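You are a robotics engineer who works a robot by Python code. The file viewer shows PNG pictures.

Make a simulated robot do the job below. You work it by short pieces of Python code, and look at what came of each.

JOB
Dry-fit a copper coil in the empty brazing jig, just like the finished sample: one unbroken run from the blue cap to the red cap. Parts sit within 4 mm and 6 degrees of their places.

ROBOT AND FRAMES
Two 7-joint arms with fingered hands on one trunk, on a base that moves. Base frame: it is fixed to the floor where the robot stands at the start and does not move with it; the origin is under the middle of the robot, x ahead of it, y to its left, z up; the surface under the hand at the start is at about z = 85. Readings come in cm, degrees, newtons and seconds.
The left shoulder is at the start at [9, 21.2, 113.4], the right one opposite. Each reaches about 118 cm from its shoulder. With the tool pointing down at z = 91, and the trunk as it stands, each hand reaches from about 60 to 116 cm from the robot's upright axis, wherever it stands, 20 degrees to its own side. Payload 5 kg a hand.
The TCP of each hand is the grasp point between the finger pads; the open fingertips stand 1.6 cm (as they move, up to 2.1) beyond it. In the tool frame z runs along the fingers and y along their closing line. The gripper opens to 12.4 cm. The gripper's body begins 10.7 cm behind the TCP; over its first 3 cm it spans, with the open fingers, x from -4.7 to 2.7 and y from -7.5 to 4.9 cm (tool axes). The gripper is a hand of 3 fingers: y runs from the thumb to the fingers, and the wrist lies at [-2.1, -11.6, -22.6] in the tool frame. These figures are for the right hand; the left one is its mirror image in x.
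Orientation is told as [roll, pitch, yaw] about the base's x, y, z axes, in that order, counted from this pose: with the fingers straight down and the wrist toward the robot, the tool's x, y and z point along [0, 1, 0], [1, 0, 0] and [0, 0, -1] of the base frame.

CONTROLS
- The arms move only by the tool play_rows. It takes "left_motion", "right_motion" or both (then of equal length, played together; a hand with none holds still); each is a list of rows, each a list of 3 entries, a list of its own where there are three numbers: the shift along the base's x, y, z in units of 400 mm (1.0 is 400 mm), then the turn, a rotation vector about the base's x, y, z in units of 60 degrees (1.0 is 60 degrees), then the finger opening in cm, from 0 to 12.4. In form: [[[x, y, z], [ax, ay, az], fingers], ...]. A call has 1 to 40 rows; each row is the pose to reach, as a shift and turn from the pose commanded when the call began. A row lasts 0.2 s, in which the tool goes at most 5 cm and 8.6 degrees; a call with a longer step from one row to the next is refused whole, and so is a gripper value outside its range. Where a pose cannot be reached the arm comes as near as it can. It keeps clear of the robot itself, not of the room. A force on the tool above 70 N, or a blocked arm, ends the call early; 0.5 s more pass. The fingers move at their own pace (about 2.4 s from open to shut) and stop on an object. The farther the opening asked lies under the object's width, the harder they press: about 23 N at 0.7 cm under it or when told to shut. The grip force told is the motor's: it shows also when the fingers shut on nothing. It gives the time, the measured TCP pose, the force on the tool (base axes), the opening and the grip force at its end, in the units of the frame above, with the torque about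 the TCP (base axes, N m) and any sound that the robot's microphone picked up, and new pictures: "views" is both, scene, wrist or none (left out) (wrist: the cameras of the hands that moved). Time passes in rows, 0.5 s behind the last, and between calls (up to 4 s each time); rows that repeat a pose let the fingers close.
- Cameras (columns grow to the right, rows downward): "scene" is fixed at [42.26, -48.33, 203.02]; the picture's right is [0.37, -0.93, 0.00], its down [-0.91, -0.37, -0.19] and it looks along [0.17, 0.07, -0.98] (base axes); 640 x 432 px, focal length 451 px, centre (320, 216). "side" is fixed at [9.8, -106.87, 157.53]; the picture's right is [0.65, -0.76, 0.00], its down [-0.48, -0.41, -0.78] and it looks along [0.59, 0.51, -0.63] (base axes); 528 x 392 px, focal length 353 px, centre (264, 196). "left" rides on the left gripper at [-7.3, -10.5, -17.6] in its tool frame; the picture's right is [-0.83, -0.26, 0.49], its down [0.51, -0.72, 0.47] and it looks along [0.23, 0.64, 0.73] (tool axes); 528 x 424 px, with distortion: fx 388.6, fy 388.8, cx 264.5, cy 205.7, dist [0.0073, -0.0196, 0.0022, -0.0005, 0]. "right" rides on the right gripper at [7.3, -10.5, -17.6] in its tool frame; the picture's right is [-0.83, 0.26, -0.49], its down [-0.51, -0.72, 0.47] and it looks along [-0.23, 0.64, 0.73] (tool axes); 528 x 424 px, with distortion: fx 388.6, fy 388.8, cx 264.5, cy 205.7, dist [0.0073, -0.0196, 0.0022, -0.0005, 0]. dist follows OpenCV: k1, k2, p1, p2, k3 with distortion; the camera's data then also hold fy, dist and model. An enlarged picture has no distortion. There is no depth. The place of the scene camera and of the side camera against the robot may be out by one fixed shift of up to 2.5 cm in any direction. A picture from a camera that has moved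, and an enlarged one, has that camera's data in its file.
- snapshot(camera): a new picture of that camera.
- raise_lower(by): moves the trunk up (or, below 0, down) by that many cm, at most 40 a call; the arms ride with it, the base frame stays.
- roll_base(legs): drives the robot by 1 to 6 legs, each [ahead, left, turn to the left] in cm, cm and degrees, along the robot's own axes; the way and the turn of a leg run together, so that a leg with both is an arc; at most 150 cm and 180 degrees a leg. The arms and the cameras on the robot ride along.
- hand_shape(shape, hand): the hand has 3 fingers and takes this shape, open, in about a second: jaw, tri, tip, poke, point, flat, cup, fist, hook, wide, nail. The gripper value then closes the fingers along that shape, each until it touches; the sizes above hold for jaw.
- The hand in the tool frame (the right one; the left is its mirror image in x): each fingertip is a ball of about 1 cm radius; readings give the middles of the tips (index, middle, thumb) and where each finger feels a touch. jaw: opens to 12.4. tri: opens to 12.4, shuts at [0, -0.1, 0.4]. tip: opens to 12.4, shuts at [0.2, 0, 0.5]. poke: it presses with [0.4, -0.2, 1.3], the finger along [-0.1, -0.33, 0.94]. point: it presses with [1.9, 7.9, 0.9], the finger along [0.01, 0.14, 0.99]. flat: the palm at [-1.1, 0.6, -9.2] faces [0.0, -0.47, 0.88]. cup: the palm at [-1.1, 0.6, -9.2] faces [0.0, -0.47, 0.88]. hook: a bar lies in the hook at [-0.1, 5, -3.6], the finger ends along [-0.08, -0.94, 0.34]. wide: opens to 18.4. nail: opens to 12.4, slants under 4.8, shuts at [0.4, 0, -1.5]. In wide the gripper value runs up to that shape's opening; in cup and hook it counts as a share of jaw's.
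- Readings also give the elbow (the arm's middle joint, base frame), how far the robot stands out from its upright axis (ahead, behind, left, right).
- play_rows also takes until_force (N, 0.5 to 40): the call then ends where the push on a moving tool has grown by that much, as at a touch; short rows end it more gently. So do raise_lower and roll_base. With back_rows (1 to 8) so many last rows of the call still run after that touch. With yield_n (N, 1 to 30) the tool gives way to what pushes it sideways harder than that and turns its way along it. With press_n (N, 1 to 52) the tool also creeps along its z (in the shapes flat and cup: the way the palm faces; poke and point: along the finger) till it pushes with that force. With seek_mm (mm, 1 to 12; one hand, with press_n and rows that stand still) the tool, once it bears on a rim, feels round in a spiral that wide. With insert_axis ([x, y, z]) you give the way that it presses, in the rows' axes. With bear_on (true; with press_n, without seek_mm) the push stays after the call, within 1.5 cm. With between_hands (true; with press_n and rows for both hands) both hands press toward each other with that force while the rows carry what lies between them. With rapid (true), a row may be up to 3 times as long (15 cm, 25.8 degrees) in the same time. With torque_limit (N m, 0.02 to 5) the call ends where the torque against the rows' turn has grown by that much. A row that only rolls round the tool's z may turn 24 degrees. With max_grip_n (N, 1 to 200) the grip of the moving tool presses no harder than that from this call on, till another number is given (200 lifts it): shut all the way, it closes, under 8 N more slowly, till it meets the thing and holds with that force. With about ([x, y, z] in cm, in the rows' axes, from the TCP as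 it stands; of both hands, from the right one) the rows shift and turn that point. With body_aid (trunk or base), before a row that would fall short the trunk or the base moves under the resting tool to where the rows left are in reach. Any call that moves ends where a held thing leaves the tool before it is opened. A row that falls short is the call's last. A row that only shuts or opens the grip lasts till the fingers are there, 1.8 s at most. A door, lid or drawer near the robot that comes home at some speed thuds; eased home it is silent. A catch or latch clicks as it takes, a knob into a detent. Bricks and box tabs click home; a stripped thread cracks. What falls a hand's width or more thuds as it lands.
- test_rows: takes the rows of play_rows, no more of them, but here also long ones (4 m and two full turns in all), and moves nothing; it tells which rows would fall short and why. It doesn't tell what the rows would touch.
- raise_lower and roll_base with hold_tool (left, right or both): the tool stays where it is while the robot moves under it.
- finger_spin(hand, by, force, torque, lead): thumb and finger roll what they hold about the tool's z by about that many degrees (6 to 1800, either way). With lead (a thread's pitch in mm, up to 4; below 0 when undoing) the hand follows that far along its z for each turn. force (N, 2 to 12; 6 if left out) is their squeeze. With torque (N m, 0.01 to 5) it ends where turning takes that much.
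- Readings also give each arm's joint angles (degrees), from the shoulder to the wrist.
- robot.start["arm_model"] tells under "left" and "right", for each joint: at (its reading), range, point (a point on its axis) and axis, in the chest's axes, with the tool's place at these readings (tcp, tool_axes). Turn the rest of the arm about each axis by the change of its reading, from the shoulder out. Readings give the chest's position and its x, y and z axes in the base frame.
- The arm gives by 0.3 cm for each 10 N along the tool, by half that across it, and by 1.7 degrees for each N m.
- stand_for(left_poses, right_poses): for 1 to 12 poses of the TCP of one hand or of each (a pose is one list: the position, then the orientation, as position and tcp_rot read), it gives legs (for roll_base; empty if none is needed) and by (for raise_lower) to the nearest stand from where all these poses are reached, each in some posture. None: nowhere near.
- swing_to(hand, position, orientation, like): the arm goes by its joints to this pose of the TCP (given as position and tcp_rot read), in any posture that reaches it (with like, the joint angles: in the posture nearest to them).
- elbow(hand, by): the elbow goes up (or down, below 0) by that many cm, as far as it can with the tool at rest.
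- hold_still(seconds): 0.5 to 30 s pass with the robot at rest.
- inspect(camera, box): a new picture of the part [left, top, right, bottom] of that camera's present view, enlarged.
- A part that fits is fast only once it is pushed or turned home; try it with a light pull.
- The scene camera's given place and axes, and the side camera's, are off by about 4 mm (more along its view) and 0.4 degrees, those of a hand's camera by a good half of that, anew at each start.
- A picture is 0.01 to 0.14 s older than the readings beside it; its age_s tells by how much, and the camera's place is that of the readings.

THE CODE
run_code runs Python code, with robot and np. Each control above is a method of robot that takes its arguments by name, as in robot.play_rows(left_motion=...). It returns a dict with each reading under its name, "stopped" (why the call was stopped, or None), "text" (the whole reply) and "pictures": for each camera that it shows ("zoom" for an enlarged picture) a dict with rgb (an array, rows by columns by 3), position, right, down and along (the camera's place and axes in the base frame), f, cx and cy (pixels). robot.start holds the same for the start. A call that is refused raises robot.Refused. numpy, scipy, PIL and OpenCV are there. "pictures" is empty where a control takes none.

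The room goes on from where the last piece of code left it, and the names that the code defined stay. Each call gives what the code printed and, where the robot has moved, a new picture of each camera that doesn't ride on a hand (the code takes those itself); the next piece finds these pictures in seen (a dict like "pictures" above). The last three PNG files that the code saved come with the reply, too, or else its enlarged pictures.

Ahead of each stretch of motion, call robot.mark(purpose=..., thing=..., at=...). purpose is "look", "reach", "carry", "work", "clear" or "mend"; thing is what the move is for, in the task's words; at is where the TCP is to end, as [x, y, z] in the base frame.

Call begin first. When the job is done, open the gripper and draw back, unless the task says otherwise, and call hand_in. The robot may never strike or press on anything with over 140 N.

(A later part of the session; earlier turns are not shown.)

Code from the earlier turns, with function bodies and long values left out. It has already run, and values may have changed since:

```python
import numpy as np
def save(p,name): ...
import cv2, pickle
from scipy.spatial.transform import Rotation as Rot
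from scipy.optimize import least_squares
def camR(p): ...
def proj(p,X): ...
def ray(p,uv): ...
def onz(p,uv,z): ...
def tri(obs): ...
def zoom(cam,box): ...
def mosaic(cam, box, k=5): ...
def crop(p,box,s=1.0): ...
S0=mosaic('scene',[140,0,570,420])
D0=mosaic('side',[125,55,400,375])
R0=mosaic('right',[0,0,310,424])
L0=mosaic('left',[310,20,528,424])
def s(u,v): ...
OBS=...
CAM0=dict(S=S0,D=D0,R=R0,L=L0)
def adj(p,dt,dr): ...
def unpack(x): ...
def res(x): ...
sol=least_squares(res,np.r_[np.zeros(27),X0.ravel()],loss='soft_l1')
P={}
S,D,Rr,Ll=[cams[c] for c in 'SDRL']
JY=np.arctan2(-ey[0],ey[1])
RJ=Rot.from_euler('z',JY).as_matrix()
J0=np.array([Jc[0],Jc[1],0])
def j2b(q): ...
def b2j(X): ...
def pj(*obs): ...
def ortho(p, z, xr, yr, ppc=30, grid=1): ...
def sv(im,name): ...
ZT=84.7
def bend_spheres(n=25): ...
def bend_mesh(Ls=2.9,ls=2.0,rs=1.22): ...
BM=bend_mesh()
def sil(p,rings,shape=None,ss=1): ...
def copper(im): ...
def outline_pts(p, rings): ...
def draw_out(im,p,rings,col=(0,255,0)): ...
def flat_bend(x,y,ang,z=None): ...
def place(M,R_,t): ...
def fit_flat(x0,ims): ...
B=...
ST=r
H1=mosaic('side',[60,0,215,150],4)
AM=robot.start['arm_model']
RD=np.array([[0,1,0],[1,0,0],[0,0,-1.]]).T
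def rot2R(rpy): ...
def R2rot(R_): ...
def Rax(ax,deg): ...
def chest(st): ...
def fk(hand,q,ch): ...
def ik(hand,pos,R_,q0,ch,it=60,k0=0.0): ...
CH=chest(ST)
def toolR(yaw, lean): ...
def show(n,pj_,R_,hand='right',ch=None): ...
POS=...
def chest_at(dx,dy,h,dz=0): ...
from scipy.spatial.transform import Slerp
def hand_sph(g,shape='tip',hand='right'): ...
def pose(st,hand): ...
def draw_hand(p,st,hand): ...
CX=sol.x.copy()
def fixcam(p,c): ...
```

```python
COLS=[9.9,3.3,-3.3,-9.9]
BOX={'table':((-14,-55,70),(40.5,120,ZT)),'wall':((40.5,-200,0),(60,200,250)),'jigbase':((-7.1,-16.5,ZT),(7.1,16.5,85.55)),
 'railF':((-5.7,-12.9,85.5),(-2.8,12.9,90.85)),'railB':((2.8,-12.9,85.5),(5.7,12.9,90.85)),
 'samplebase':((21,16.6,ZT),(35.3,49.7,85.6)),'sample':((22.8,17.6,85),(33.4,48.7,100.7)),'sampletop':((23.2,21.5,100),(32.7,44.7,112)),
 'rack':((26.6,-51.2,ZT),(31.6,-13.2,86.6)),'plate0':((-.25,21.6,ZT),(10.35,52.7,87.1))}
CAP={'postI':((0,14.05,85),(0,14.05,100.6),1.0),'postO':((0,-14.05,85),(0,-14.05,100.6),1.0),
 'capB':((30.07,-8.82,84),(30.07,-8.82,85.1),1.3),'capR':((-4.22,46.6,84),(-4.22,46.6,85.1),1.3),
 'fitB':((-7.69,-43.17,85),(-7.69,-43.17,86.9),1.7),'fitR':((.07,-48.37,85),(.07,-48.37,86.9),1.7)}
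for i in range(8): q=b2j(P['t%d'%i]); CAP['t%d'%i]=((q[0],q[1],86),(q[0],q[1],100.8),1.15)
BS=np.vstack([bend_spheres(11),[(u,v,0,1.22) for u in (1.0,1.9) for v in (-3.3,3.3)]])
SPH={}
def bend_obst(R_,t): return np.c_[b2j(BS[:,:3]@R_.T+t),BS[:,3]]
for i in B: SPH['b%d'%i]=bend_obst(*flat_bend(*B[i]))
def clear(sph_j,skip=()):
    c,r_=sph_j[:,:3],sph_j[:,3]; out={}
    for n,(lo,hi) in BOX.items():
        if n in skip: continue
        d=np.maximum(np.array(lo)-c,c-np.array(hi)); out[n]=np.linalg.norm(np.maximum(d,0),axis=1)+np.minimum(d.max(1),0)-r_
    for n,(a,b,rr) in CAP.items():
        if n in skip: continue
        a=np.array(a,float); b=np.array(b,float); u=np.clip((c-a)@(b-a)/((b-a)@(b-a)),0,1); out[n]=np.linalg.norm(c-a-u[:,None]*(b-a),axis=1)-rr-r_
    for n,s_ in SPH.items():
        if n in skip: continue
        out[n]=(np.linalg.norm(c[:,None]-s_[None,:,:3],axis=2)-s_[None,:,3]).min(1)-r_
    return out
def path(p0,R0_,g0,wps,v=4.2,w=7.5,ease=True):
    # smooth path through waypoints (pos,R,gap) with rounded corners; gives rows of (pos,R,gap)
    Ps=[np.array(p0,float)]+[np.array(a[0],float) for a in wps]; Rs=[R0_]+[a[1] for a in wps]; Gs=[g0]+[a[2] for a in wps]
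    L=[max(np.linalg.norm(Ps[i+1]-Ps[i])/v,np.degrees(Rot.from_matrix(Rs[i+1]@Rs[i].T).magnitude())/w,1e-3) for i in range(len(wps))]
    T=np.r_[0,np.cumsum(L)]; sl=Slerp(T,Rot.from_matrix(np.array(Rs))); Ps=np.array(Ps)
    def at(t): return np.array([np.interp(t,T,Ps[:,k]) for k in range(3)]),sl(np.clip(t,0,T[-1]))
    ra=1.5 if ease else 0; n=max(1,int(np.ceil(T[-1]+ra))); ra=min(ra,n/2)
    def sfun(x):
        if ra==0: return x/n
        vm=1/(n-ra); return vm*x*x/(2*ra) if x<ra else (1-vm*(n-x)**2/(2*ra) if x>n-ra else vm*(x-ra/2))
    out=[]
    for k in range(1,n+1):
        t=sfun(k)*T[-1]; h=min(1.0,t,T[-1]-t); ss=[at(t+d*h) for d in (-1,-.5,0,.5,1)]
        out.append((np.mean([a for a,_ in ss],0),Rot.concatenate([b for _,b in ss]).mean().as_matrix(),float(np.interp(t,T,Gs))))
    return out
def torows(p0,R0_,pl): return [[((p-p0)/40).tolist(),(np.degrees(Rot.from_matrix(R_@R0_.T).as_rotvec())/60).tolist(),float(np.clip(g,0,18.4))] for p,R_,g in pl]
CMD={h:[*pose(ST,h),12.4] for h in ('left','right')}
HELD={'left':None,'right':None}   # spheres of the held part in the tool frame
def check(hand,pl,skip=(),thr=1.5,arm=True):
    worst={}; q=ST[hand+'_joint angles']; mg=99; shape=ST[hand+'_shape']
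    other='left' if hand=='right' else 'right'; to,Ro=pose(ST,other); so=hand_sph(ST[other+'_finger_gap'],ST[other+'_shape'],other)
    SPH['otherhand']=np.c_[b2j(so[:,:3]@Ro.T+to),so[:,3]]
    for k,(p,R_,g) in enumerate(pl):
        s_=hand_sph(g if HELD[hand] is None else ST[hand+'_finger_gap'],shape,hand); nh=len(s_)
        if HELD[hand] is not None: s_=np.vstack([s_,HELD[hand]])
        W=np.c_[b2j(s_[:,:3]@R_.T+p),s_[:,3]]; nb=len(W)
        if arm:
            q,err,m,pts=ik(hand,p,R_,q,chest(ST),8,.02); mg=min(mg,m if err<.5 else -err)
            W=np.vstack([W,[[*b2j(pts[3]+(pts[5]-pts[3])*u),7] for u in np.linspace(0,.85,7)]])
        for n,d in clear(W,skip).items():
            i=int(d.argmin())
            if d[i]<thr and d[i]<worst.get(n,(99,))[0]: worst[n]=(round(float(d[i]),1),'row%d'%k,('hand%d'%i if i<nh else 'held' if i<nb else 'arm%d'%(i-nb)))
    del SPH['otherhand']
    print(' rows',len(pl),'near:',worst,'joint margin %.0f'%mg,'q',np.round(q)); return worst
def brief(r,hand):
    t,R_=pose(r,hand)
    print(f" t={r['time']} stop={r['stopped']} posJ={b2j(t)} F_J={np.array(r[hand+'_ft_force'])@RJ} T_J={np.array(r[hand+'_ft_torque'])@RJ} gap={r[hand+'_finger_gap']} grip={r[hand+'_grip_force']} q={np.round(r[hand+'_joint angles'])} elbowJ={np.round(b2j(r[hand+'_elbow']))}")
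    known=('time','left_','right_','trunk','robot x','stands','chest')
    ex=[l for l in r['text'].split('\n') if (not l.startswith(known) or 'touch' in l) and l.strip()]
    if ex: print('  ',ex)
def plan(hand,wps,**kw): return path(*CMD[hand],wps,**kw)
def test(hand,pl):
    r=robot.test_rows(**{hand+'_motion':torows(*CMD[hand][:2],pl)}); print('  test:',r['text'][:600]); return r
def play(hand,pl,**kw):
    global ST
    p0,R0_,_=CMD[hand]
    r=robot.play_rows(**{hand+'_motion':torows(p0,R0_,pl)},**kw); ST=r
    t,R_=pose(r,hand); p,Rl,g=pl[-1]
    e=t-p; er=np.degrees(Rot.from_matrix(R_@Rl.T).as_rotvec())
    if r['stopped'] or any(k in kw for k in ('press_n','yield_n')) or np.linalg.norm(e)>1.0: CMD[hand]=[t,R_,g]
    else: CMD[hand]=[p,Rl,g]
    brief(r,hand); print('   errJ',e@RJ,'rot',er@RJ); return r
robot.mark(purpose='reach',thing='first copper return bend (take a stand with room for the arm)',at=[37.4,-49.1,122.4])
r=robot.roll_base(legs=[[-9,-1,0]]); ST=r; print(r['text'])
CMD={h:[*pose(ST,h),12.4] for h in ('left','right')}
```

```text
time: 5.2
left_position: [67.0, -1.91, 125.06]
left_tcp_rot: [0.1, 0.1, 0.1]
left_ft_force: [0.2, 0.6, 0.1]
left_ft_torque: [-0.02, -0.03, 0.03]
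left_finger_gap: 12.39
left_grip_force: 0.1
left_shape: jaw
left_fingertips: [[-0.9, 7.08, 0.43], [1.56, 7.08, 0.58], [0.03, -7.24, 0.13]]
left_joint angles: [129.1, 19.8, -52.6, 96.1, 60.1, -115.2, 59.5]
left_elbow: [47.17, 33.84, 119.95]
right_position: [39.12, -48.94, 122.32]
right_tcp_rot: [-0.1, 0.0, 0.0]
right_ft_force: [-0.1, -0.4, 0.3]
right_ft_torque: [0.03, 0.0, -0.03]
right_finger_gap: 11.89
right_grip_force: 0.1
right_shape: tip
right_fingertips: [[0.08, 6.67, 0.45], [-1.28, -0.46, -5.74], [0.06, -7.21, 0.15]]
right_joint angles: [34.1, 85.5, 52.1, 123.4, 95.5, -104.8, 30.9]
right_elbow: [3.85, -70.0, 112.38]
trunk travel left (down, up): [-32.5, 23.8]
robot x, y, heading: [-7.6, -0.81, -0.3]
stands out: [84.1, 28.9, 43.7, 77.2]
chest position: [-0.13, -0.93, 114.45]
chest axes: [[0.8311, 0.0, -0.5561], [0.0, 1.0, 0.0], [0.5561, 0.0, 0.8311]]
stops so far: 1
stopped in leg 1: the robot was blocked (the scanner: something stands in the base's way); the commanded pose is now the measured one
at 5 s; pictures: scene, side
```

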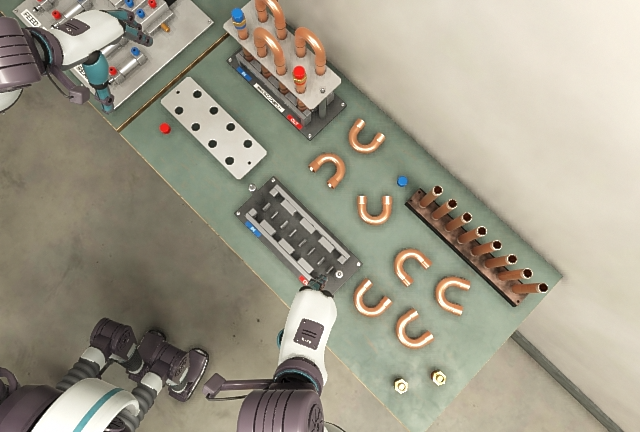

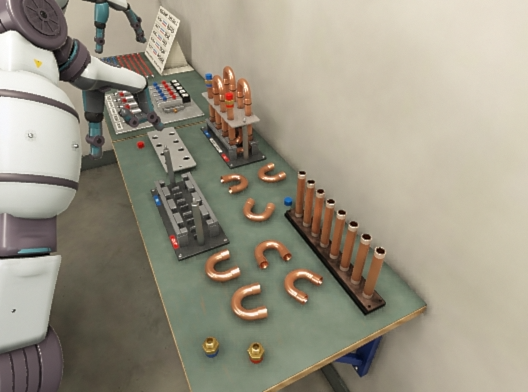

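```python
SZ={'scene':(640,432),'side':(528,392),'left':(528,424),'right':(528,424)}
KEY={'scene':'S','side':'D','right':'R','left':'L'}
FEAT={n:('screw',P[n].copy()) for n in ['sFI','sFO','sBO','jFI','jBI','jBO','jFO']}
FEAT.update({'t%d'%i:('tube',P['t%d'%i].copy()) for i in range(8)})
FEAT.update(jIN=('blue',j2b([-6.3,9.9,85.55])),jOUT=('red',j2b([-6.3,-9.9,85.55])),sIN=('blue',j2b([21.85,43.0,85.55])),sOUT=('red',j2b([21.8,23.2,85.55])))
def rect(p,Xc,half,ppc):
    n=int(2*half*ppc)+1; a=(np.arange(n)-(n-1)/2)/ppc; U,V=np.meshgrid(a,a)
    Q=Xc+np.stack([-V.ravel(),-U.ravel(),0*U.ravel()],1)@RJ.T
    uv=proj(p,Q).reshape(n,n,2).astype(np.float32)
    return cv2.remap(np.asarray(p['rgb']).astype(np.uint8),uv[...,0],uv[...,1],cv2.INTER_LINEAR),Q.reshape(n,n,3)
from scipy.ndimage import binary_fill_holes,label as cc
def detect(p,kind,Xc):
    half,ppc={'screw':(1.2,50),'tube':(1.8,40),'blue':(3.6,25),'red':(3.6,25)}[kind]
    im,Q=rect(p,Xc,half,ppc); f=im.astype(float); gr=f.mean(2); n=len(im)
    if kind=='screw':
        lo=np.percentile(gr,30); hi=np.percentile(gr,97); m=(gr>(lo+hi)/2)&(np.abs(f[...,1]-f[...,0])<0.09*gr+4); A=(.42,.85)
    elif kind=='tube': m=(f[...,1]<0.5*np.percentile(f[...,1],90))&(f[...,0]>f[...,1]*1.15); A=(2.5,3.6)
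    elif kind=='blue': m=(f[...,2]-f[...,0])>0.5*np.percentile(f[...,2]-f[...,0],96); A=(5.3,7.2)
    else: m=(f[...,0]-f[...,1])>0.55*np.percentile(f[...,0]-f[...,1],96); A=(5.3,7.2)
    m=binary_fill_holes(m)
    m=cv2.morphologyEx(m.astype(np.uint8),cv2.MORPH_OPEN,cv2.getStructuringElement(cv2.MORPH_ELLIPSE,(9,9)))>0
    lb,k_=cc(m); best=None
    for j in range(1,k_+1):
        mm=lb==j; ar=mm.sum()/ppc**2; yy,xx=np.nonzero(mm); d=np.hypot(yy.mean()-n/2,xx.mean()-n/2)/ppc
        if mm[0].any() or mm[-1].any() or mm[:,0].any() or mm[:,-1].any(): continue
        ev=np.linalg.eigvalsh(np.cov(xx,yy)); rnd=np.sqrt(ev[0]/ev[1])
        if A[0]<ar<A[1] and (rnd>.85 or kind in('blue','red')) and (best is None or d<best[0]): best=(d,mm,ar)
    if best is None: return None,im
    Xm=Q[best[1]].mean(0); cs,_=cv2.findContours(best[1].astype(np.uint8),cv2.RETR_LIST,cv2.CHAIN_APPROX_NONE); im=im.copy(); cv2.drawContours(im,cs,-1,(0,255,0),1)
    cv2.putText(im,'%.2f'%best[2],(2,n-4),0,.45,(255,255,0),1)
    return proj(p,Xm)[0],im
# calibration state: fixed cameras -> shift+rotation in base; hand cameras -> shift+rotation in their own frame
CAL={c:np.r_[CX[3+6*i:6+6*i]+CX[:3],CX[6+6*i:9+6*i]] for i,c in enumerate('SD')}; CAL['R']=np.zeros(6); CAL['L']=np.zeros(6)
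def cal(p,c,v=None,extra=None):
    c=KEY.get(c,c); v=CAL[c] if v is None else v
    if c in 'SD': return adj(p,v[:3],np.radians(v[3:]))
    M=camR(p).T; dt=M@v[:3]; dr=M@np.radians(v[3:])
    if extra is not None: dt=dt+extra[:3]; dr=dr+np.radians(extra[3:])
    return adj(p,dt,dr)
def zoom_at(cam,X,k=6,base=None):
    base=base or robot.snapshot(camera=cam)['pictures'][cam]; W,H=SZ[cam]; u,v=proj(cal(base,cam),X)[0]
    if (np.array(X)-base['position'])@base['along']<5 or not(2<u<W-2 and 2<v<H-2): return None
    tw,th=W/k,H/k; x=np.clip(u-tw/2,0,W-tw); y=np.clip(v-th/2,0,H-th); return zoom(cam,[x,y,x+tw,y+th])
VIEWS=[]
def meta(p): return {a:b for a,b in p.items() if a!='rgb'}
def survey(cam,names=None,pic=None,tiles=None):
    base=None if pic is not None else robot.snapshot(camera=cam)['pictures'][cam]; obs={}
    for n in names or FEAT:
        kind,Xc=FEAT[n]
        if pic is None:
            dist=np.linalg.norm(Xc-base['position']); half={'screw':1.2,'tube':1.8}.get(kind,3.6)
            z=zoom_at(cam,Xc,float(np.clip(SZ[cam][1]/(2.6*half*base['f']/dist),1.5,6)),base)
            if z is None: continue
        else: z=pic
        zc=cal(z,cam)
        if (Xc-zc['position'])@zc['along']<5: continue
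        uv,im=detect(zc,kind,Xc)
        if uv is not None:
            obs[n]=(meta(z),uv)
            if tiles is not None: t=cv2.resize(im,(110,110)); cv2.putText(t,KEY[cam]+' '+n,(2,12),0,.45,(255,0,255),1); tiles.append(t)
    return dict(c=KEY[cam],obs=obs)
def montage(tiles,name,w=12):
    tiles=tiles+[np.zeros_like(tiles[0])]*(-len(tiles)%w); sv(np.vstack([np.hstack(tiles[i:i+w]) for i in range(0,len(tiles),w)]),name)
tl=[]
VIEWS=[survey('scene',tiles=tl),survey('side',tiles=tl),survey('right',pic=R0,tiles=tl),survey('left',pic=L0,tiles=tl),survey('right',tiles=tl),survey('left',tiles=tl)]
montage(tl,'a.png')
save(robot.snapshot(camera='left')['pictures']['left'],'b.png')
```

```text
at 5 s; pictures: a.png, b.png
```

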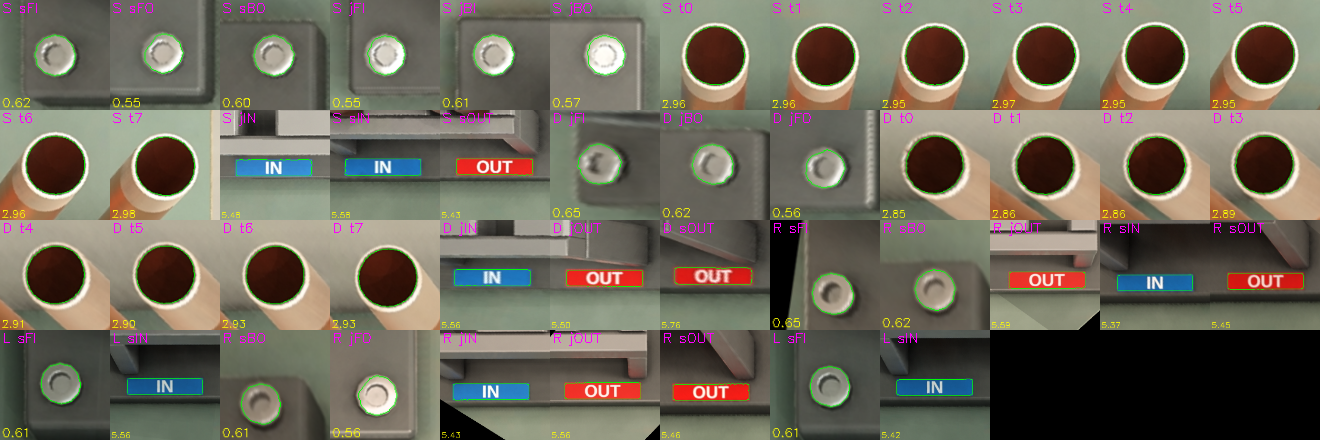

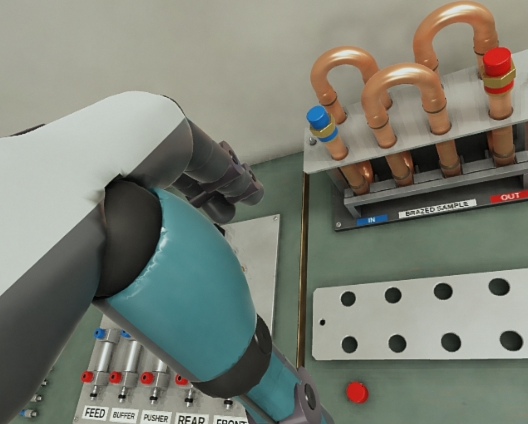

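```python
_src_detect=detect
def detect(p,kind,Xc):
    if kind=='screw':
        q=dict(p); im=np.asarray(p['rgb']).astype(np.uint8).copy(); f=im.astype(int)
        red=f[...,0]>f[...,1]; im[...,0]=np.where(red&(f[...,0]-f[...,1]<35),im[...,1],im[...,0]); q['rgb']=im; p=q
    return _src_detect(p,kind,Xc)
def manual(c,pic):
    return {n:(meta(pic),np.array(o[c],float)) for n,o in OBS.items() if c in o and n not in FEAT}
tl=[]
VIEWS=[survey('scene',tiles=tl),survey('side',tiles=tl),survey('right',pic=R0,tiles=tl),survey('left',pic=L0,tiles=tl),survey('right',tiles=tl),survey('left',tiles=tl)]
for v,(c,pic) in zip(VIEWS,CAM0.items()): v['obs'].update(manual(c,pic))
for n in FEAT: P.setdefault(n,FEAT[n][1].copy())
from scipy.sparse import lil_matrix
def bundle(verbose=True):
    nm=[n for n in P if sum(n in v['obs'] for v in VIEWS)>=2]; ix={n:i for i,n in enumerate(nm)}; nv=len(VIEWS)
    pre=[]
    for v in VIEWS:
        ns=[n for n in v['obs'] if n in ix]
        if not ns: pre.append(None); continue
        m0=v['obs'][ns[0]][0]; d=np.array([camR(v['obs'][n][0])@ray(*v['obs'][n])[1] for n in ns])
        pre.append((m0,np.array([ix[n] for n in ns]),d[:,:2]/d[:,2:],np.array([1/(0.0004 if n in FEAT else 0.0008) for n in ns])))
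    def res(x,split=False):
        C=dict(zip('SDRL',x[:24].reshape(4,6))); E=x[24:24+6*nv].reshape(nv,6); X=x[24+6*nv:].reshape(-1,3)
        r=[(C['S'][:3]-C['D'][:3])/.45,(C['S'][:3]+C['D'][:3])/3,C['S'][3:]/.3,C['D'][3:]/.3,C['R']/.18,C['L']/.18,(E/[.06,.06,.06,.09,.09,.09]).ravel()]
        for grp,sg in ((['sFI','sFO','sBO','jFI','jBI','jBO','jFO'],.03),(['jIN','jOUT','sIN','sOUT'],.03),(['t%d'%i for i in range(8)],.03),(['pB1','pB2','pB3','pB4','pF1','pF2','pF3','phI','phO'],.05)):
            z=np.array([X[ix[n],2] for n in grp if n in ix]); r.append((z-z.mean())/sg)
        rv=[]
        for v,pr,e in zip(VIEWS,pre,E):
            if pr is None: rv.append(np.zeros(0)); continue
            c=cal(pr[0],v['c'],C[v['c']],e); Y=(X[pr[1]]-c['position'])@camR(c).T
            rv.append(((Y[:,:2]/Y[:,2:]-pr[2])*pr[3][:,None]).ravel())
        return rv if split else np.concatenate(r+rv)
    x0=np.r_[np.concatenate([CAL[c] for c in 'SDRL']),np.concatenate([v.get('e',np.zeros(6)) for v in VIEWS]),np.concatenate([P[n] for n in nm])]
    so=least_squares(res,x0,loss='soft_l1',f_scale=1.5,max_nfev=30); x=so.x
    for c,v in zip('SDRL',x[:24].reshape(4,6)): CAL[c]=v
    for v,e in zip(VIEWS,x[24:24+6*nv].reshape(nv,6)): v['e']=e
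    for n,Xi in zip(nm,x[24+6*nv:].reshape(-1,3)):
        P[n]=Xi
        if n in FEAT: FEAT[n]=(FEAT[n][0],Xi.copy())
    cov=np.linalg.pinv(so.jac.T@so.jac); k_=24+6*nv+3*ix['jBO']
    if verbose:
        for c in 'SDRL': print(c,CAL[c])
        for v,r_ in zip(VIEWS,res(x,True)): print(' ',v['c'],len(r_)//2,'rms %.2f max %.1f'%(np.sqrt((r_**2).mean()),np.abs(r_).max()) if len(r_) else '',v['e'] if v['c'] in 'RL' else '')
    print('jig centre (old J frame)',b2j(sum(P[n] for n in['jFI','jBI','jBO','jFO'])/4),'sd',np.sqrt(np.diag(cov)[k_:k_+3]),'t0',b2j(P['t0']),'t7',b2j(P['t7']))
bundle()
```

```text
S [ 0.23 -1.49 -1.97 -0.22  0.16 -0.03]
D [ 0.3  -1.37 -1.29 -0.01  0.25  0.13]
R [0.06 0.09 0.05 0.07 0.12 0.19]
L [-0.16  0.02 -0.01  0.02  0.01 -0.01]
  S 36 rms 0.29 max 1.1 
  D 32 rms 0.25 max 1.0 
  R 14 rms 0.25 max 0.6 [ 0.01  0.03 -0.02  0.08 -0.04  0.01]
  L 10 rms 0.14 max 0.4 [-0.    0.02  0.01  0.    0.01  0.01]
  R 6 rms 0.23 max 0.4 [-0.01 -0.04  0.01 -0.07  0.   -0.05]
  L 2 rms 0.12 max 0.1 [ 0.01 -0.    0.   -0.01 -0.02 -0.01]
jig centre (old J frame) [-0.02  0.   85.72] sd [0.19 0.22 0.31] t0 [ 29.13 -16.69 101.61] t7 [ 29.07 -47.67 101.61]
at 5 s; pictures: 239_zoom.png, 240_zoom.png, 241_zoom.png
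```

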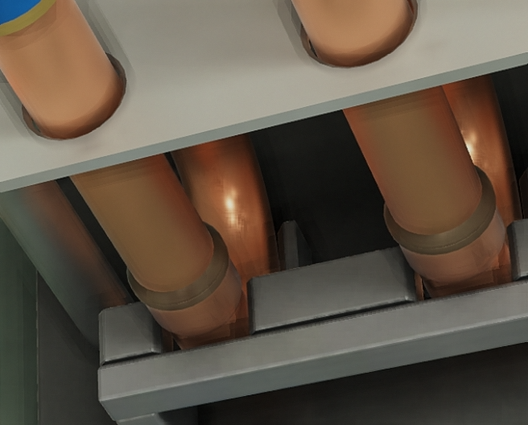

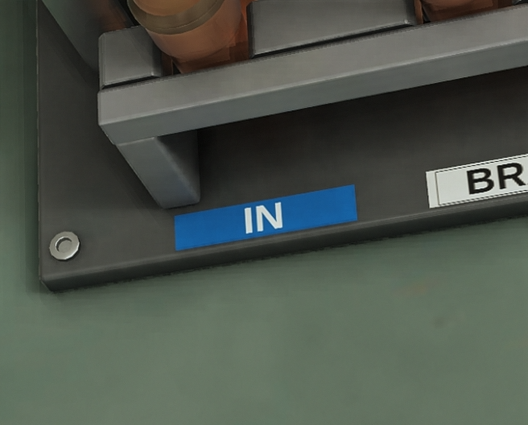

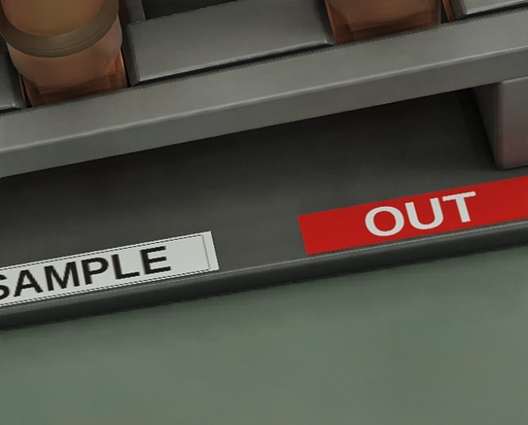

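```python
def tiny(): sv(np.zeros((4,4,3),np.uint8),'none.png')
PC=np.array([0.08,0,0.5]); UP=2.1
def bend_grasp(i,yaw_off,lean,dz=0.0):
    Rb,tb=flat_bend(*B[i]); R_=toolR(B[i][2]+yaw_off,lean); pin=tb+Rb@[UP,0,0]+[0,0,dz]
    return pin-R_@PC,R_
Z=np.array([0,0,1.])
gp,gR=bend_grasp(5,90,-45)
pl=plan('right',[(gp+14*Z+j2b([-4,0,0])-J0,gR,11),(gp+6*Z,gR,11)])
check('right',pl); test('right',pl)
check('right',pl+[(gp,gR,11)])
tiny()
```

```text
rows 14 near: {'t5': (1.4, 'row13', 'hand4'), 't7': (1.0, 'row13', 'hand10')} joint margin 11 q [ 86.  69. -19.  30. 109. -96. -29.]
  test: every row is in reach
right fingertips at the last pose, as now bent (base frame): [[62.8, -82.7, 92.0], [56.0, -88.3, 95.3], [49.0, -83.5, 92.1]]
 rows 15 near: {'t5': (1.4, 'row13', 'hand4'), 't7': (1.0, 'row13', 'hand10'), 'table': (0.3, 'row14', 'hand0'), 'rack': (0.5, 'row14', 'hand18'), 'b5': (1.0, 'row14', 'hand0')} joint margin 11 q [ 84.  66. -19.  25. 108. -95. -34.]
at 5 s; pictures: scene, side
```

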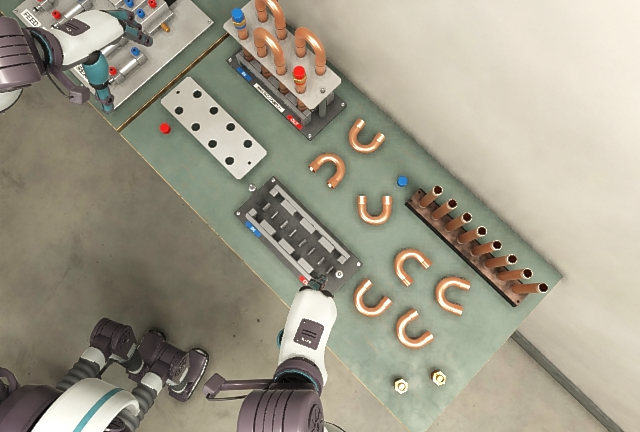

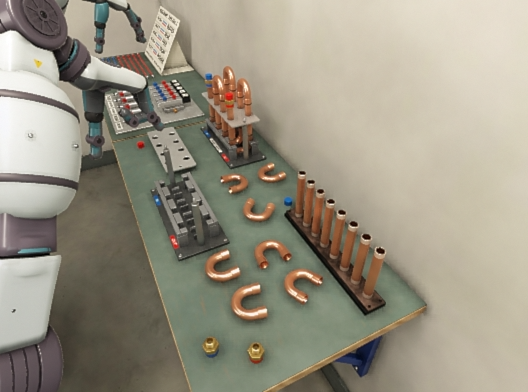

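```python
def dJ(x,y,z): return RJ@np.array([x,y,z],float)
gp,gR=bend_grasp(5,90,-42)
pl=plan('right',[(gp+dJ(-6,0,15),gR,11),(gp+dJ(-1.5,0,6),gR,11)])
check('right',pl)
robot.mark(purpose='reach',thing='first copper return bend',at=gp.tolist())
r=play('right',pl,views='wrist'); print(r['right_fingertips'])
save(r['pictures']['right'],'a.png')
tl=[]; VIEWS.append(survey('right',tiles=tl)); 
if tl: montage(tl,'b.png')
bundle()
```

```text
rows 14 near: {} joint margin 11 q [ 74.  73. -13.  41. 114. -92. -26.]
 t=8.5 stop=None posJ=[ 16.64 -40.3   92.42] F_J=[ 0.92 -0.37  0.3 ] T_J=[-0.02  0.01 -0.01] gap=11.19 grip=0.1 q=[ 73.  71.  -8.  40. 110. -94. -26.] elbowJ=[-27. -42. 103.]
   ["right joints allow a turn about the tool's z of: [110.0, -20.0]", 'stops so far: 1']
   errJ [-0.37 -0.14  0.14] rot [ 0.27  0.13 -0.04]
[[-0.06, 5.97, 0.56], [-1.28, -0.46, -5.74], [0.06, -6.56, 0.44]]
S [ 0.21 -1.32 -2.25 -0.23  0.17 -0.07]
D [ 0.41 -0.88 -1.34 -0.    0.24  0.09]
R [ 0.06 -0.    0.03  0.05  0.11  0.23]
L [-0.11  0.03 -0.08  0.02  0.06 -0.  ]
  S 36 rms 0.29 max 1.0 
  D 32 rms 0.27 max 1.0 
  R 14 rms 0.26 max 0.6 [-0.01  0.04 -0.01  0.08 -0.02  0.02]
  L 10 rms 0.14 max 0.4 [-0.01  0.01  0.01 -0.    0.03  0.  ]
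  R 6 rms 0.22 max 0.4 [-0.   -0.03  0.01 -0.06  0.   -0.04]
  L 2 rms 0.12 max 0.1 [ 0.01 -0.01  0.   -0.01 -0.03 -0.01]
  R 5 rms 0.10 max 0.2 [ 0.01 -0.01 -0.   -0.    0.   -0.02]
jig centre (old J frame) [-0.12  0.05 85.98] sd [0.17 0.13 0.13] t0 [ 28.85 -16.58 101.86] t7 [ 28.77 -47.39 101.86]
at 8 s; pictures: scene, side, a.png, b.png
```

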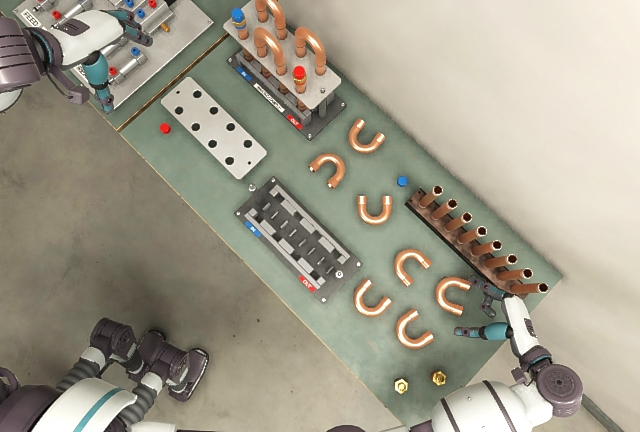

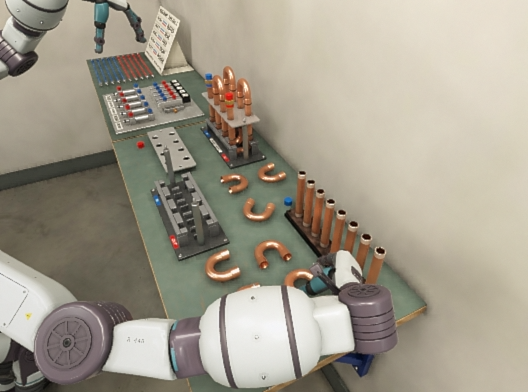

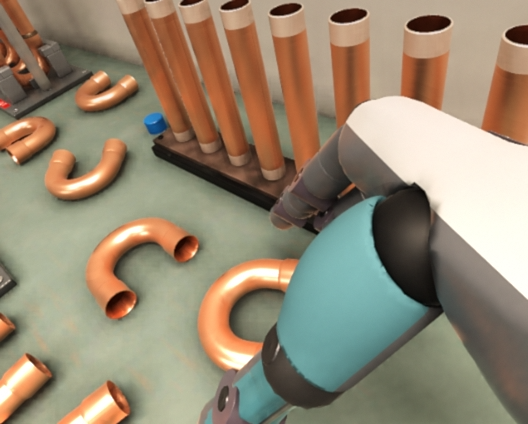

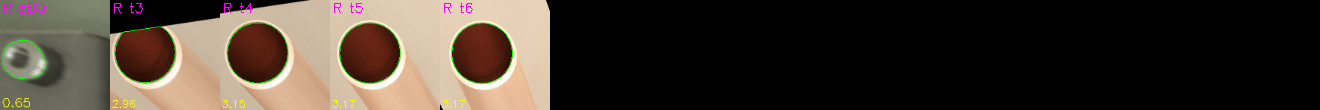

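```python
del VIEWS[-1]['obs']['t3']; bundle(False)
def refresh(verbose=True):
    global J0,RJ,ZT,S,D,Rr,JY
    Jc=sum(P[n] for n in['jFI','jBI','jBO','jFO'])/4
    ey=P['jFI']+P['jBI']-P['jBO']-P['jFO']; JY=np.arctan2(-ey[0],ey[1]); RJ=Rot.from_euler('z',JY).as_matrix(); J0=np.array([Jc[0],Jc[1],0])
    dz=Jc[2]-0.98-ZT; ZT+=dz
    for n in BOX: BOX[n]=tuple(np.array(a,float)+[0,0,dz] for a in BOX[n])
    for n in CAP: CAP[n]=(np.array(CAP[n][0],float)+[0,0,dz],np.array(CAP[n][1],float)+[0,0,dz],CAP[n][2])
    for i in range(8):
        if 't%d'%i in CAP and 't%d'%i in FEAT: q=b2j(P['t%d'%i]); CAP['t%d'%i]=((q[0],q[1],86),(q[0],q[1],q[2]-.8),1.15)
    S=cal(S0,'S'); D=cal(D0,'D'); Rr=cal(R0,'R',extra=VIEWS[2]['e'])
    for i in B:
        if 'b%d'%i in SPH: B[i],_=fit_flat(B[i],[S,D]); SPH['b%d'%i]=bend_obst(*flat_bend(*B[i]))
    if verbose: print('J0',J0,'yaw',np.degrees(JY),'ZT',ZT,{i:B[i].round(2).tolist() for i in B})
refresh()
def look(cam,X,half):
    # calibrated enlarged picture centred on point X showing +-half cm
    base=robot.snapshot(camera=cam)['pictures'][cam]; d=np.linalg.norm(np.array(X)-base['position'])
    z=zoom_at(cam,X,float(np.clip(SZ[cam][1]/(2*half*base['f']/d),1.01,6)),base)
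    return None if z is None else cal(z,cam)
def tips(p,im,st,hand):
    t,R_=pose(st,hand)
    for c in st[hand+'_fingertips']:
        Xw=R_@np.array(c)+t; uv=proj(p,Xw)[0]; d=(Xw-p['position'])@p['along']; cv2.circle(im,(int(uv[0]*16),int(uv[1]*16)),int(16*p['f']/d),(255,0,0),1,cv2.LINE_AA,4)
    return im
def side_by(ims,name):
    h=max(i.shape[0] for i in ims); sv(np.hstack([np.pad(i,((0,h-i.shape[0]),(0,0),(0,0))) for i in ims]),name)
t,R_=pose(ST,'right')
a=look('scene',t,10); ia=tips(a,a['rgb'].copy(),ST,'right')
b=look('right',flat_bend(*B[5])[1]+dJ(0,4,2),11); ib=tips(b,b['rgb'].copy(),ST,'right')
for i in (4,5): draw_out(ib,b,place(BM,*flat_bend(*B[i]))); draw_out(ia,a,place(BM,*flat_bend(*B[i])))
side_by([ia,ib],'a.png')
```

```text
jig centre (old J frame) [-0.11  0.06 85.98] sd [0.17 0.13 0.13] t0 [ 28.87 -16.55 101.86] t7 [ 28.81 -47.37 101.86]
J0 [ 54.72 -38.94   0.  ] yaw -23.029400298980836 ZT 85.00096494120474 {1: [31.69, 6.68, 8.09], 2: [18.48, 7.32, 182.58], 3: [19.52, -8.44, 44.14], 4: [15.24, -25.45, -93.15], 5: [17.48, -37.64, -64.67], 6: [2.19, -23.86, 1.55], 7: [4.13, -36.57, -12.3]}
at 8 s; pictures: a.png
```

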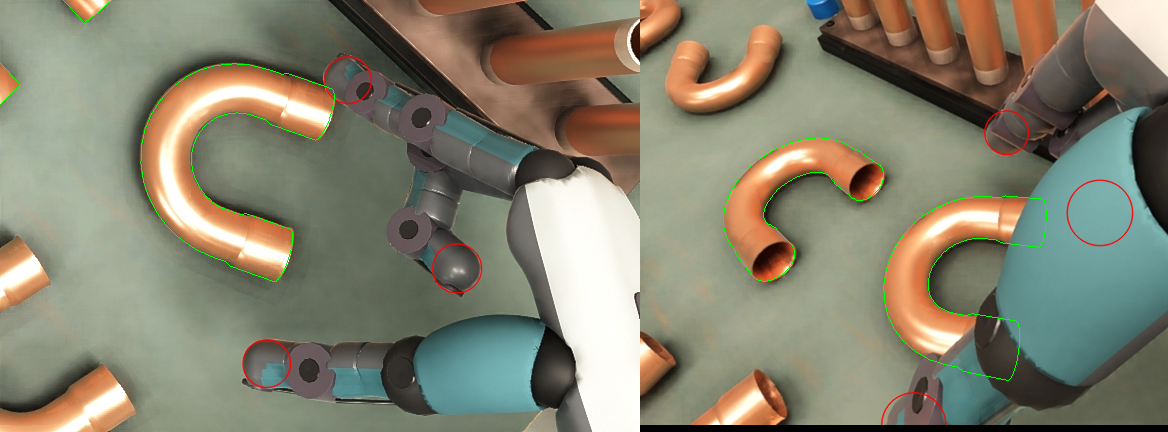

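```python
PC=np.array([0.0,-0.27,0.55])
def sync(hand): CMD[hand][:2]=pose(ST,hand)
sync('right')
gp,gR=bend_grasp(5,90,-42)
pl=plan('right',[(gp+dJ(0,0,3),gR,11.2),(gp,gR,11.2)],v=1.5)
check('right',pl)
r=play('right',pl,until_force=5); print(r['right_fingertips'])
t,R_=pose(ST,'right')
a=look('scene',t,8); ia=tips(a,a['rgb'].copy(),ST,'right'); draw_out(ia,a,place(BM,*flat_bend(*B[5])))
b=look('right',t,9); ib=tips(b,b['rgb'].copy(),ST,'right'); draw_out(ib,b,place(BM,*flat_bend(*B[5])))
side_by([ia,ib],'a.png')
```

```text
rows 6 near: {'t5': (1.1, 'row5', 'hand4'), 't7': (0.9, 'row3', 'hand10'), 'rack': (0.6, 'row5', 'hand2'), 't6': (1.2, 'row5', 'hand19'), 'b5': (0.8, 'row5', 'hand1'), 'table': (0.4, 'row5', 'hand0')} joint margin 21 q [ 78.  67. -11.  33. 106. -93. -32.]
 t=11.4 stop=None posJ=[ 19.29 -39.64  86.56] F_J=[ 0.37  0.92 -0.5 ] T_J=[-0.01  0.01 -0.02] gap=11.22 grip=0.0 q=[ 80.  66. -11.  31. 104. -93. -32.] elbowJ=[-23. -38. 102.]
   ['right_touch: [[-0.68, 7.48, 0.11], -, -]', "right joints allow a turn about the tool's z of: [130.0, -10.0]", 'stops so far: 1']
   errJ [ 0.51  0.11 -0.11] rot [-0.   -0.22  0.2 ]
[[0.01, 6.52, 0.47], [-1.28, -0.46, -5.74], [-0.01, -6.66, 0.38]]
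at 11 s; pictures: scene, side, a.png
```

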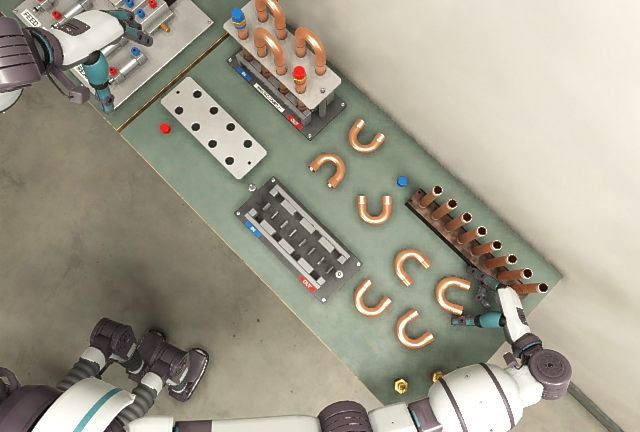

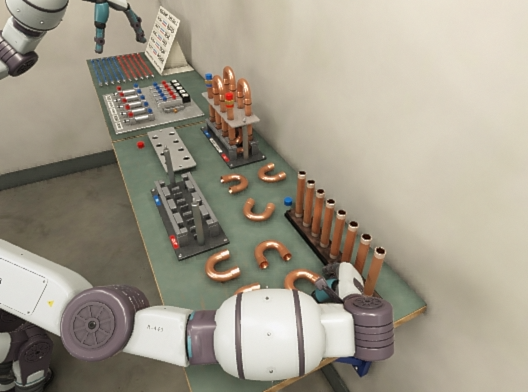

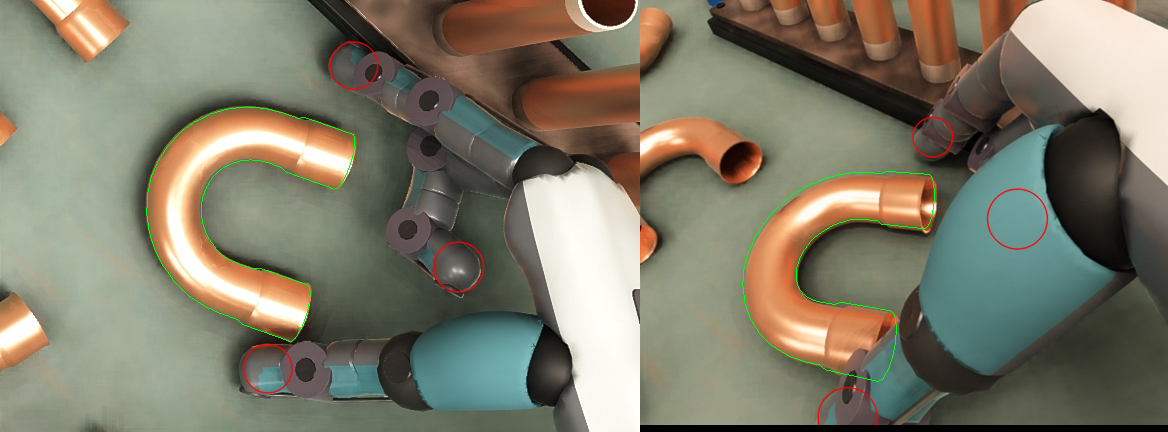

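```python
r=robot.snapshot(camera='right'); print(list(r.keys()), r['text'][:300])
CAMT={}
def cam2tool(p,hand):
    Rc=camR(p).T; Rct,tc=CAMT[hand]; R_=Rc@Rct.T; return np.array(p['position'])-R_@tc,R_
for h in ('left','right'):
    p=robot.start['pictures'][h]; t,R_=pose(robot.start,h); CAMT[h]=(R_.T@camR(p).T,R_.T@(p['position']-t)); print(CAMT[h])
t,R_=cam2tool(r['pictures']['right'],'right'); print(b2j(t),R2rot(R_),b2j(pose(ST,'right')[0]),ST['right_tcp_rot'], ST['chest position'],ST['robot x, y, heading'])
tiny()
```

```text
['stopped', 'text', 'taken', 'pictures'] taken
(array([[-0.83,  0.51,  0.23],
       [-0.26, -0.72,  0.64],
       [ 0.49,  0.47,  0.73]]), array([ -7.36, -10.49, -17.45]))
(array([[-0.83, -0.51, -0.23],
       [ 0.26, -0.72,  0.64],
       [-0.49,  0.47,  0.73]]), array([  7.23, -10.39, -17.51]))
[ 19.24 -39.68  86.54] [41.77 -0.17  2.61] [ 19.29 -39.64  86.56] [41.9, -0.2, 2.5] [-0.09, -0.83, 114.33] [-7.6, -0.81, -0.3]
at 11 s; pictures: none, as the robot has not moved
```

```python
CMD['right'][:2]=[(t+pose(ST,'right')[0])/2,pose(ST,'right')[1]]
BOX['rack']=((26.3,-50.9,ZT),(31.3,-13.1,ZT+1.9))
PC=np.array([0.0,-0.1,0.5])
gp,gR=bend_grasp(5,90,-42)
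pl=[(gp,gR,10.4),(gp,gR,9.6),(gp,gR,8.2),(gp,gR,8.2)]
r=play('right',pl,max_grip_n=20); print(r['right_fingertips'])
t,R_=pose(ST,'right')
a=look('scene',t,8); ia=tips(a,a['rgb'].copy(),ST,'right'); draw_out(ia,a,place(BM,*flat_bend(*B[5])))
b=look('right',t,9); ib=tips(b,b['rgb'].copy(),ST,'right'); draw_out(ib,b,place(BM,*flat_bend(*B[5])))
side_by([ia,ib],'a.png')
```

```text
t=13.7 stop=None posJ=[ 18.61 -39.82  86.71] F_J=[ 0.6 -0.4  0.1] T_J=[0.03 0.03 0.02] gap=8.58 grip=16.2 q=[ 75.  67.  -9.  35. 106. -92. -30.] elbowJ=[-24. -40. 101.]
   ['right_touch: [[-0.09, 4.52, 0.52], -, [-0.01, -4.57, 0.29]]', "right joints allow a turn about the tool's z of: [120.0, -10.0]", 'stops so far: 1']
   errJ [ 0.   -0.02  0.08] rot [-0.4   0.14 -0.2 ]
[[0.01, 5.1, 0.5], [-1.28, -0.39, -6.58], [0.0, -5.41, 0.39]]
at 14 s; pictures: scene, side, a.png
```

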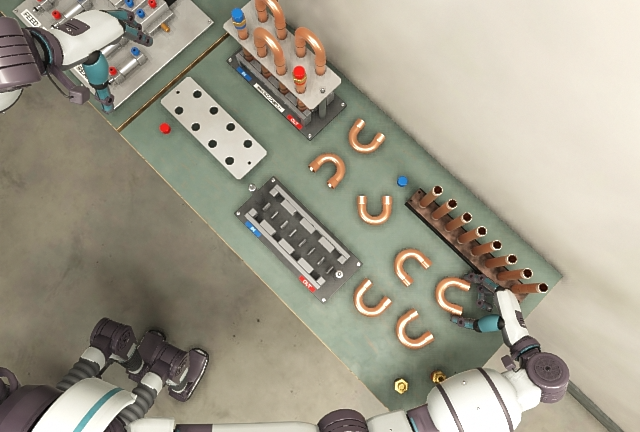

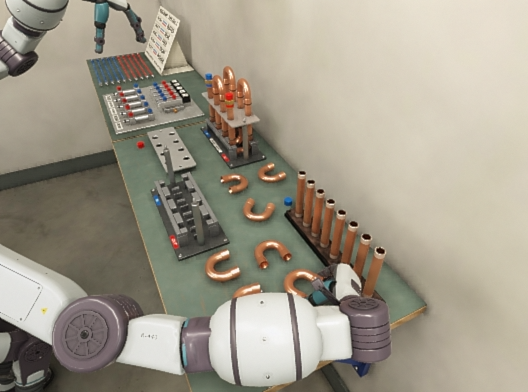

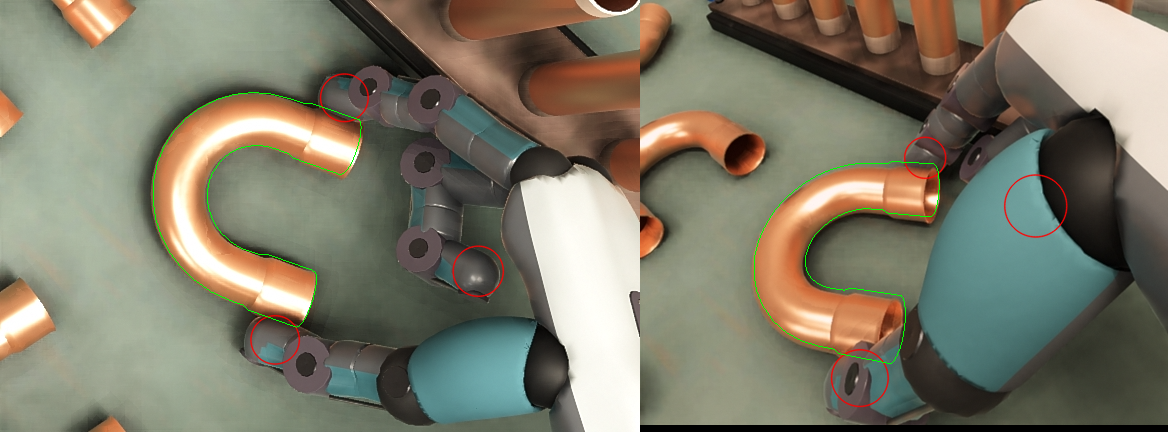

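```python
def inhand(hand,Rb,tb):
    t,R_=CMD[hand][:2]; return R_.T@Rb,R_.T@(tb-t)
def tool_for(IH,Rb,tb):
    R_=Rb@IH[0].T; return tb-R_@IH[1],R_
def hold_bend(hand,IH): HELD[hand]=np.c_[BS[:,:3]@IH[0].T+IH[1],BS[:,3]]
ZB=ZT+0.85      # top of the jig base
def bottom_pose(y,IH,dz=0):
    # sockets up; v along the jig's x, sign chosen so that the thumb stays toward the robot
    sg=np.sign(IH[0][1,1]); u=Z; v=sg*RJ[:,0]; return np.c_[u,v,np.cross(u,v)],j2b([0,y,ZB+4.4+dz])
IH=inhand('right',*flat_bend(*B[5])); hold_bend('right',IH); del SPH['b5']
tp,tR=tool_for(IH,*bottom_pose(COLS[3],IH))
print(b2j(tp),R2rot(RJ.T@tR))
def slerp(Ra,Rb,u): return Slerp([0,1],Rot.from_matrix([Ra,Rb]))(u).as_matrix()
G=8.2
pl=plan('right',[(gp+dJ(-1,0,4),gR,G),(gp+dJ(-8,5,20),slerp(gR,tR,.25),G),(tp+dJ(0,-6,21),slerp(gR,tR,.85),G),(tp+dJ(0,1,17),tR,G),(tp+dJ(0,0,8),tR,G)])
check('right',pl); test('right',pl); tiny()
```

```text
[ 0.1  -9.54 92.7 ] [-46.4  -0.    0. ]
 rows 19 near: {'table': (1.3, 'row0', 'held'), 't7': (1.4, 'row0', 'hand10')} joint margin 12 q [   0.  124.   29.  130.   61. -100.   68.]
  test: every row is in reach
right fingertips at the last pose, as now bent (base frame): [[55.4, -50.1, 100.3], [52.1, -44.0, 106.1], [45.8, -45.9, 100.3]]
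at 14 s; pictures: scene, side
```

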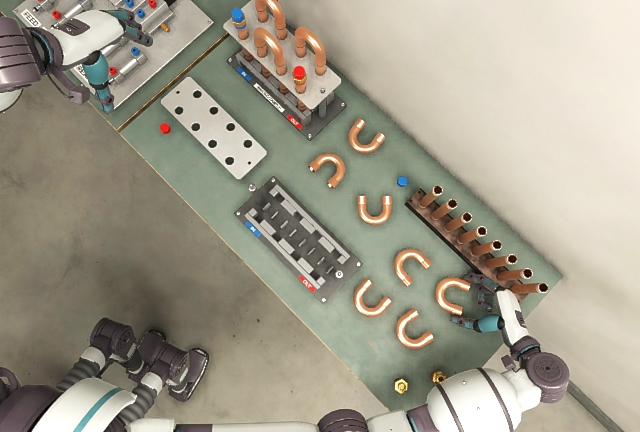

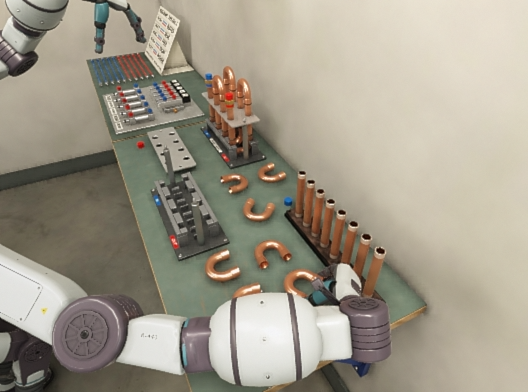

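```python
pl=plan('right',[(gp+dJ(-1,0,4),gR,G),(gp+dJ(-8,5,20),slerp(gR,tR,.25),G),(tp+dJ(0,-6,21),slerp(gR,tR,.85),G),(tp+dJ(0,1,17),tR,G),(tp+dJ(0,0,8),tR,G)],v=3.5,w=6)
robot.mark(purpose='carry',thing='first copper return bend into the jig',at=tp.tolist())
r=play('right',pl); print(r['right_fingertips'])
def held_pose(hand,IH,st=None):
    t,R_=pose(st or ST,hand); return R_@IH[0],t+R_@IH[1]
def views(X,half,cams=('scene','side','right')):
    return [(c,p) for c in cams for p in [look(c,X,half)] if p is not None]
Rb,tb=held_pose('right',IH); vs=views(tb-2*Z,8); ims=[]
for c,p in vs:
    im=p['rgb'].copy(); draw_out(im,p,place(BM,Rb,tb)); ims.append(im)
side_by(ims,'a.png')
tl=[]; VIEWS.append(survey('right',tiles=tl)); 
if tl: montage(tl,'b.png')
```

```text
t=15.8 stop=stopped in row 8 (right hand): the held thing left the tool; the commanded pose is now the measured one posJ=[ 11.42 -35.54 104.15] F_J=[ 0.27 -0.64  0.  ] T_J=[0.03 0.02 0.05] gap=7.53 grip=12.4 q=[ 34.  77.  34.  79.  96. -89.  -2.] elbowJ=[-34. -47. 105.]
   ["right joints allow a turn about the tool's z of: [170.0, -60.0]", 'stops so far: 1', 'stopped in row 8 (right hand): the held thing left the tool; the commanded pose is now the measured one']
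   errJ [ 11.32 -26.01   3.45] rot [67.43 14.56 15.53]
[[0.12, 4.53, 0.45], [-1.28, -0.38, -5.82], [-0.06, -4.73, 0.34]]
at 16 s; pictures: scene, side, a.png, b.png
```

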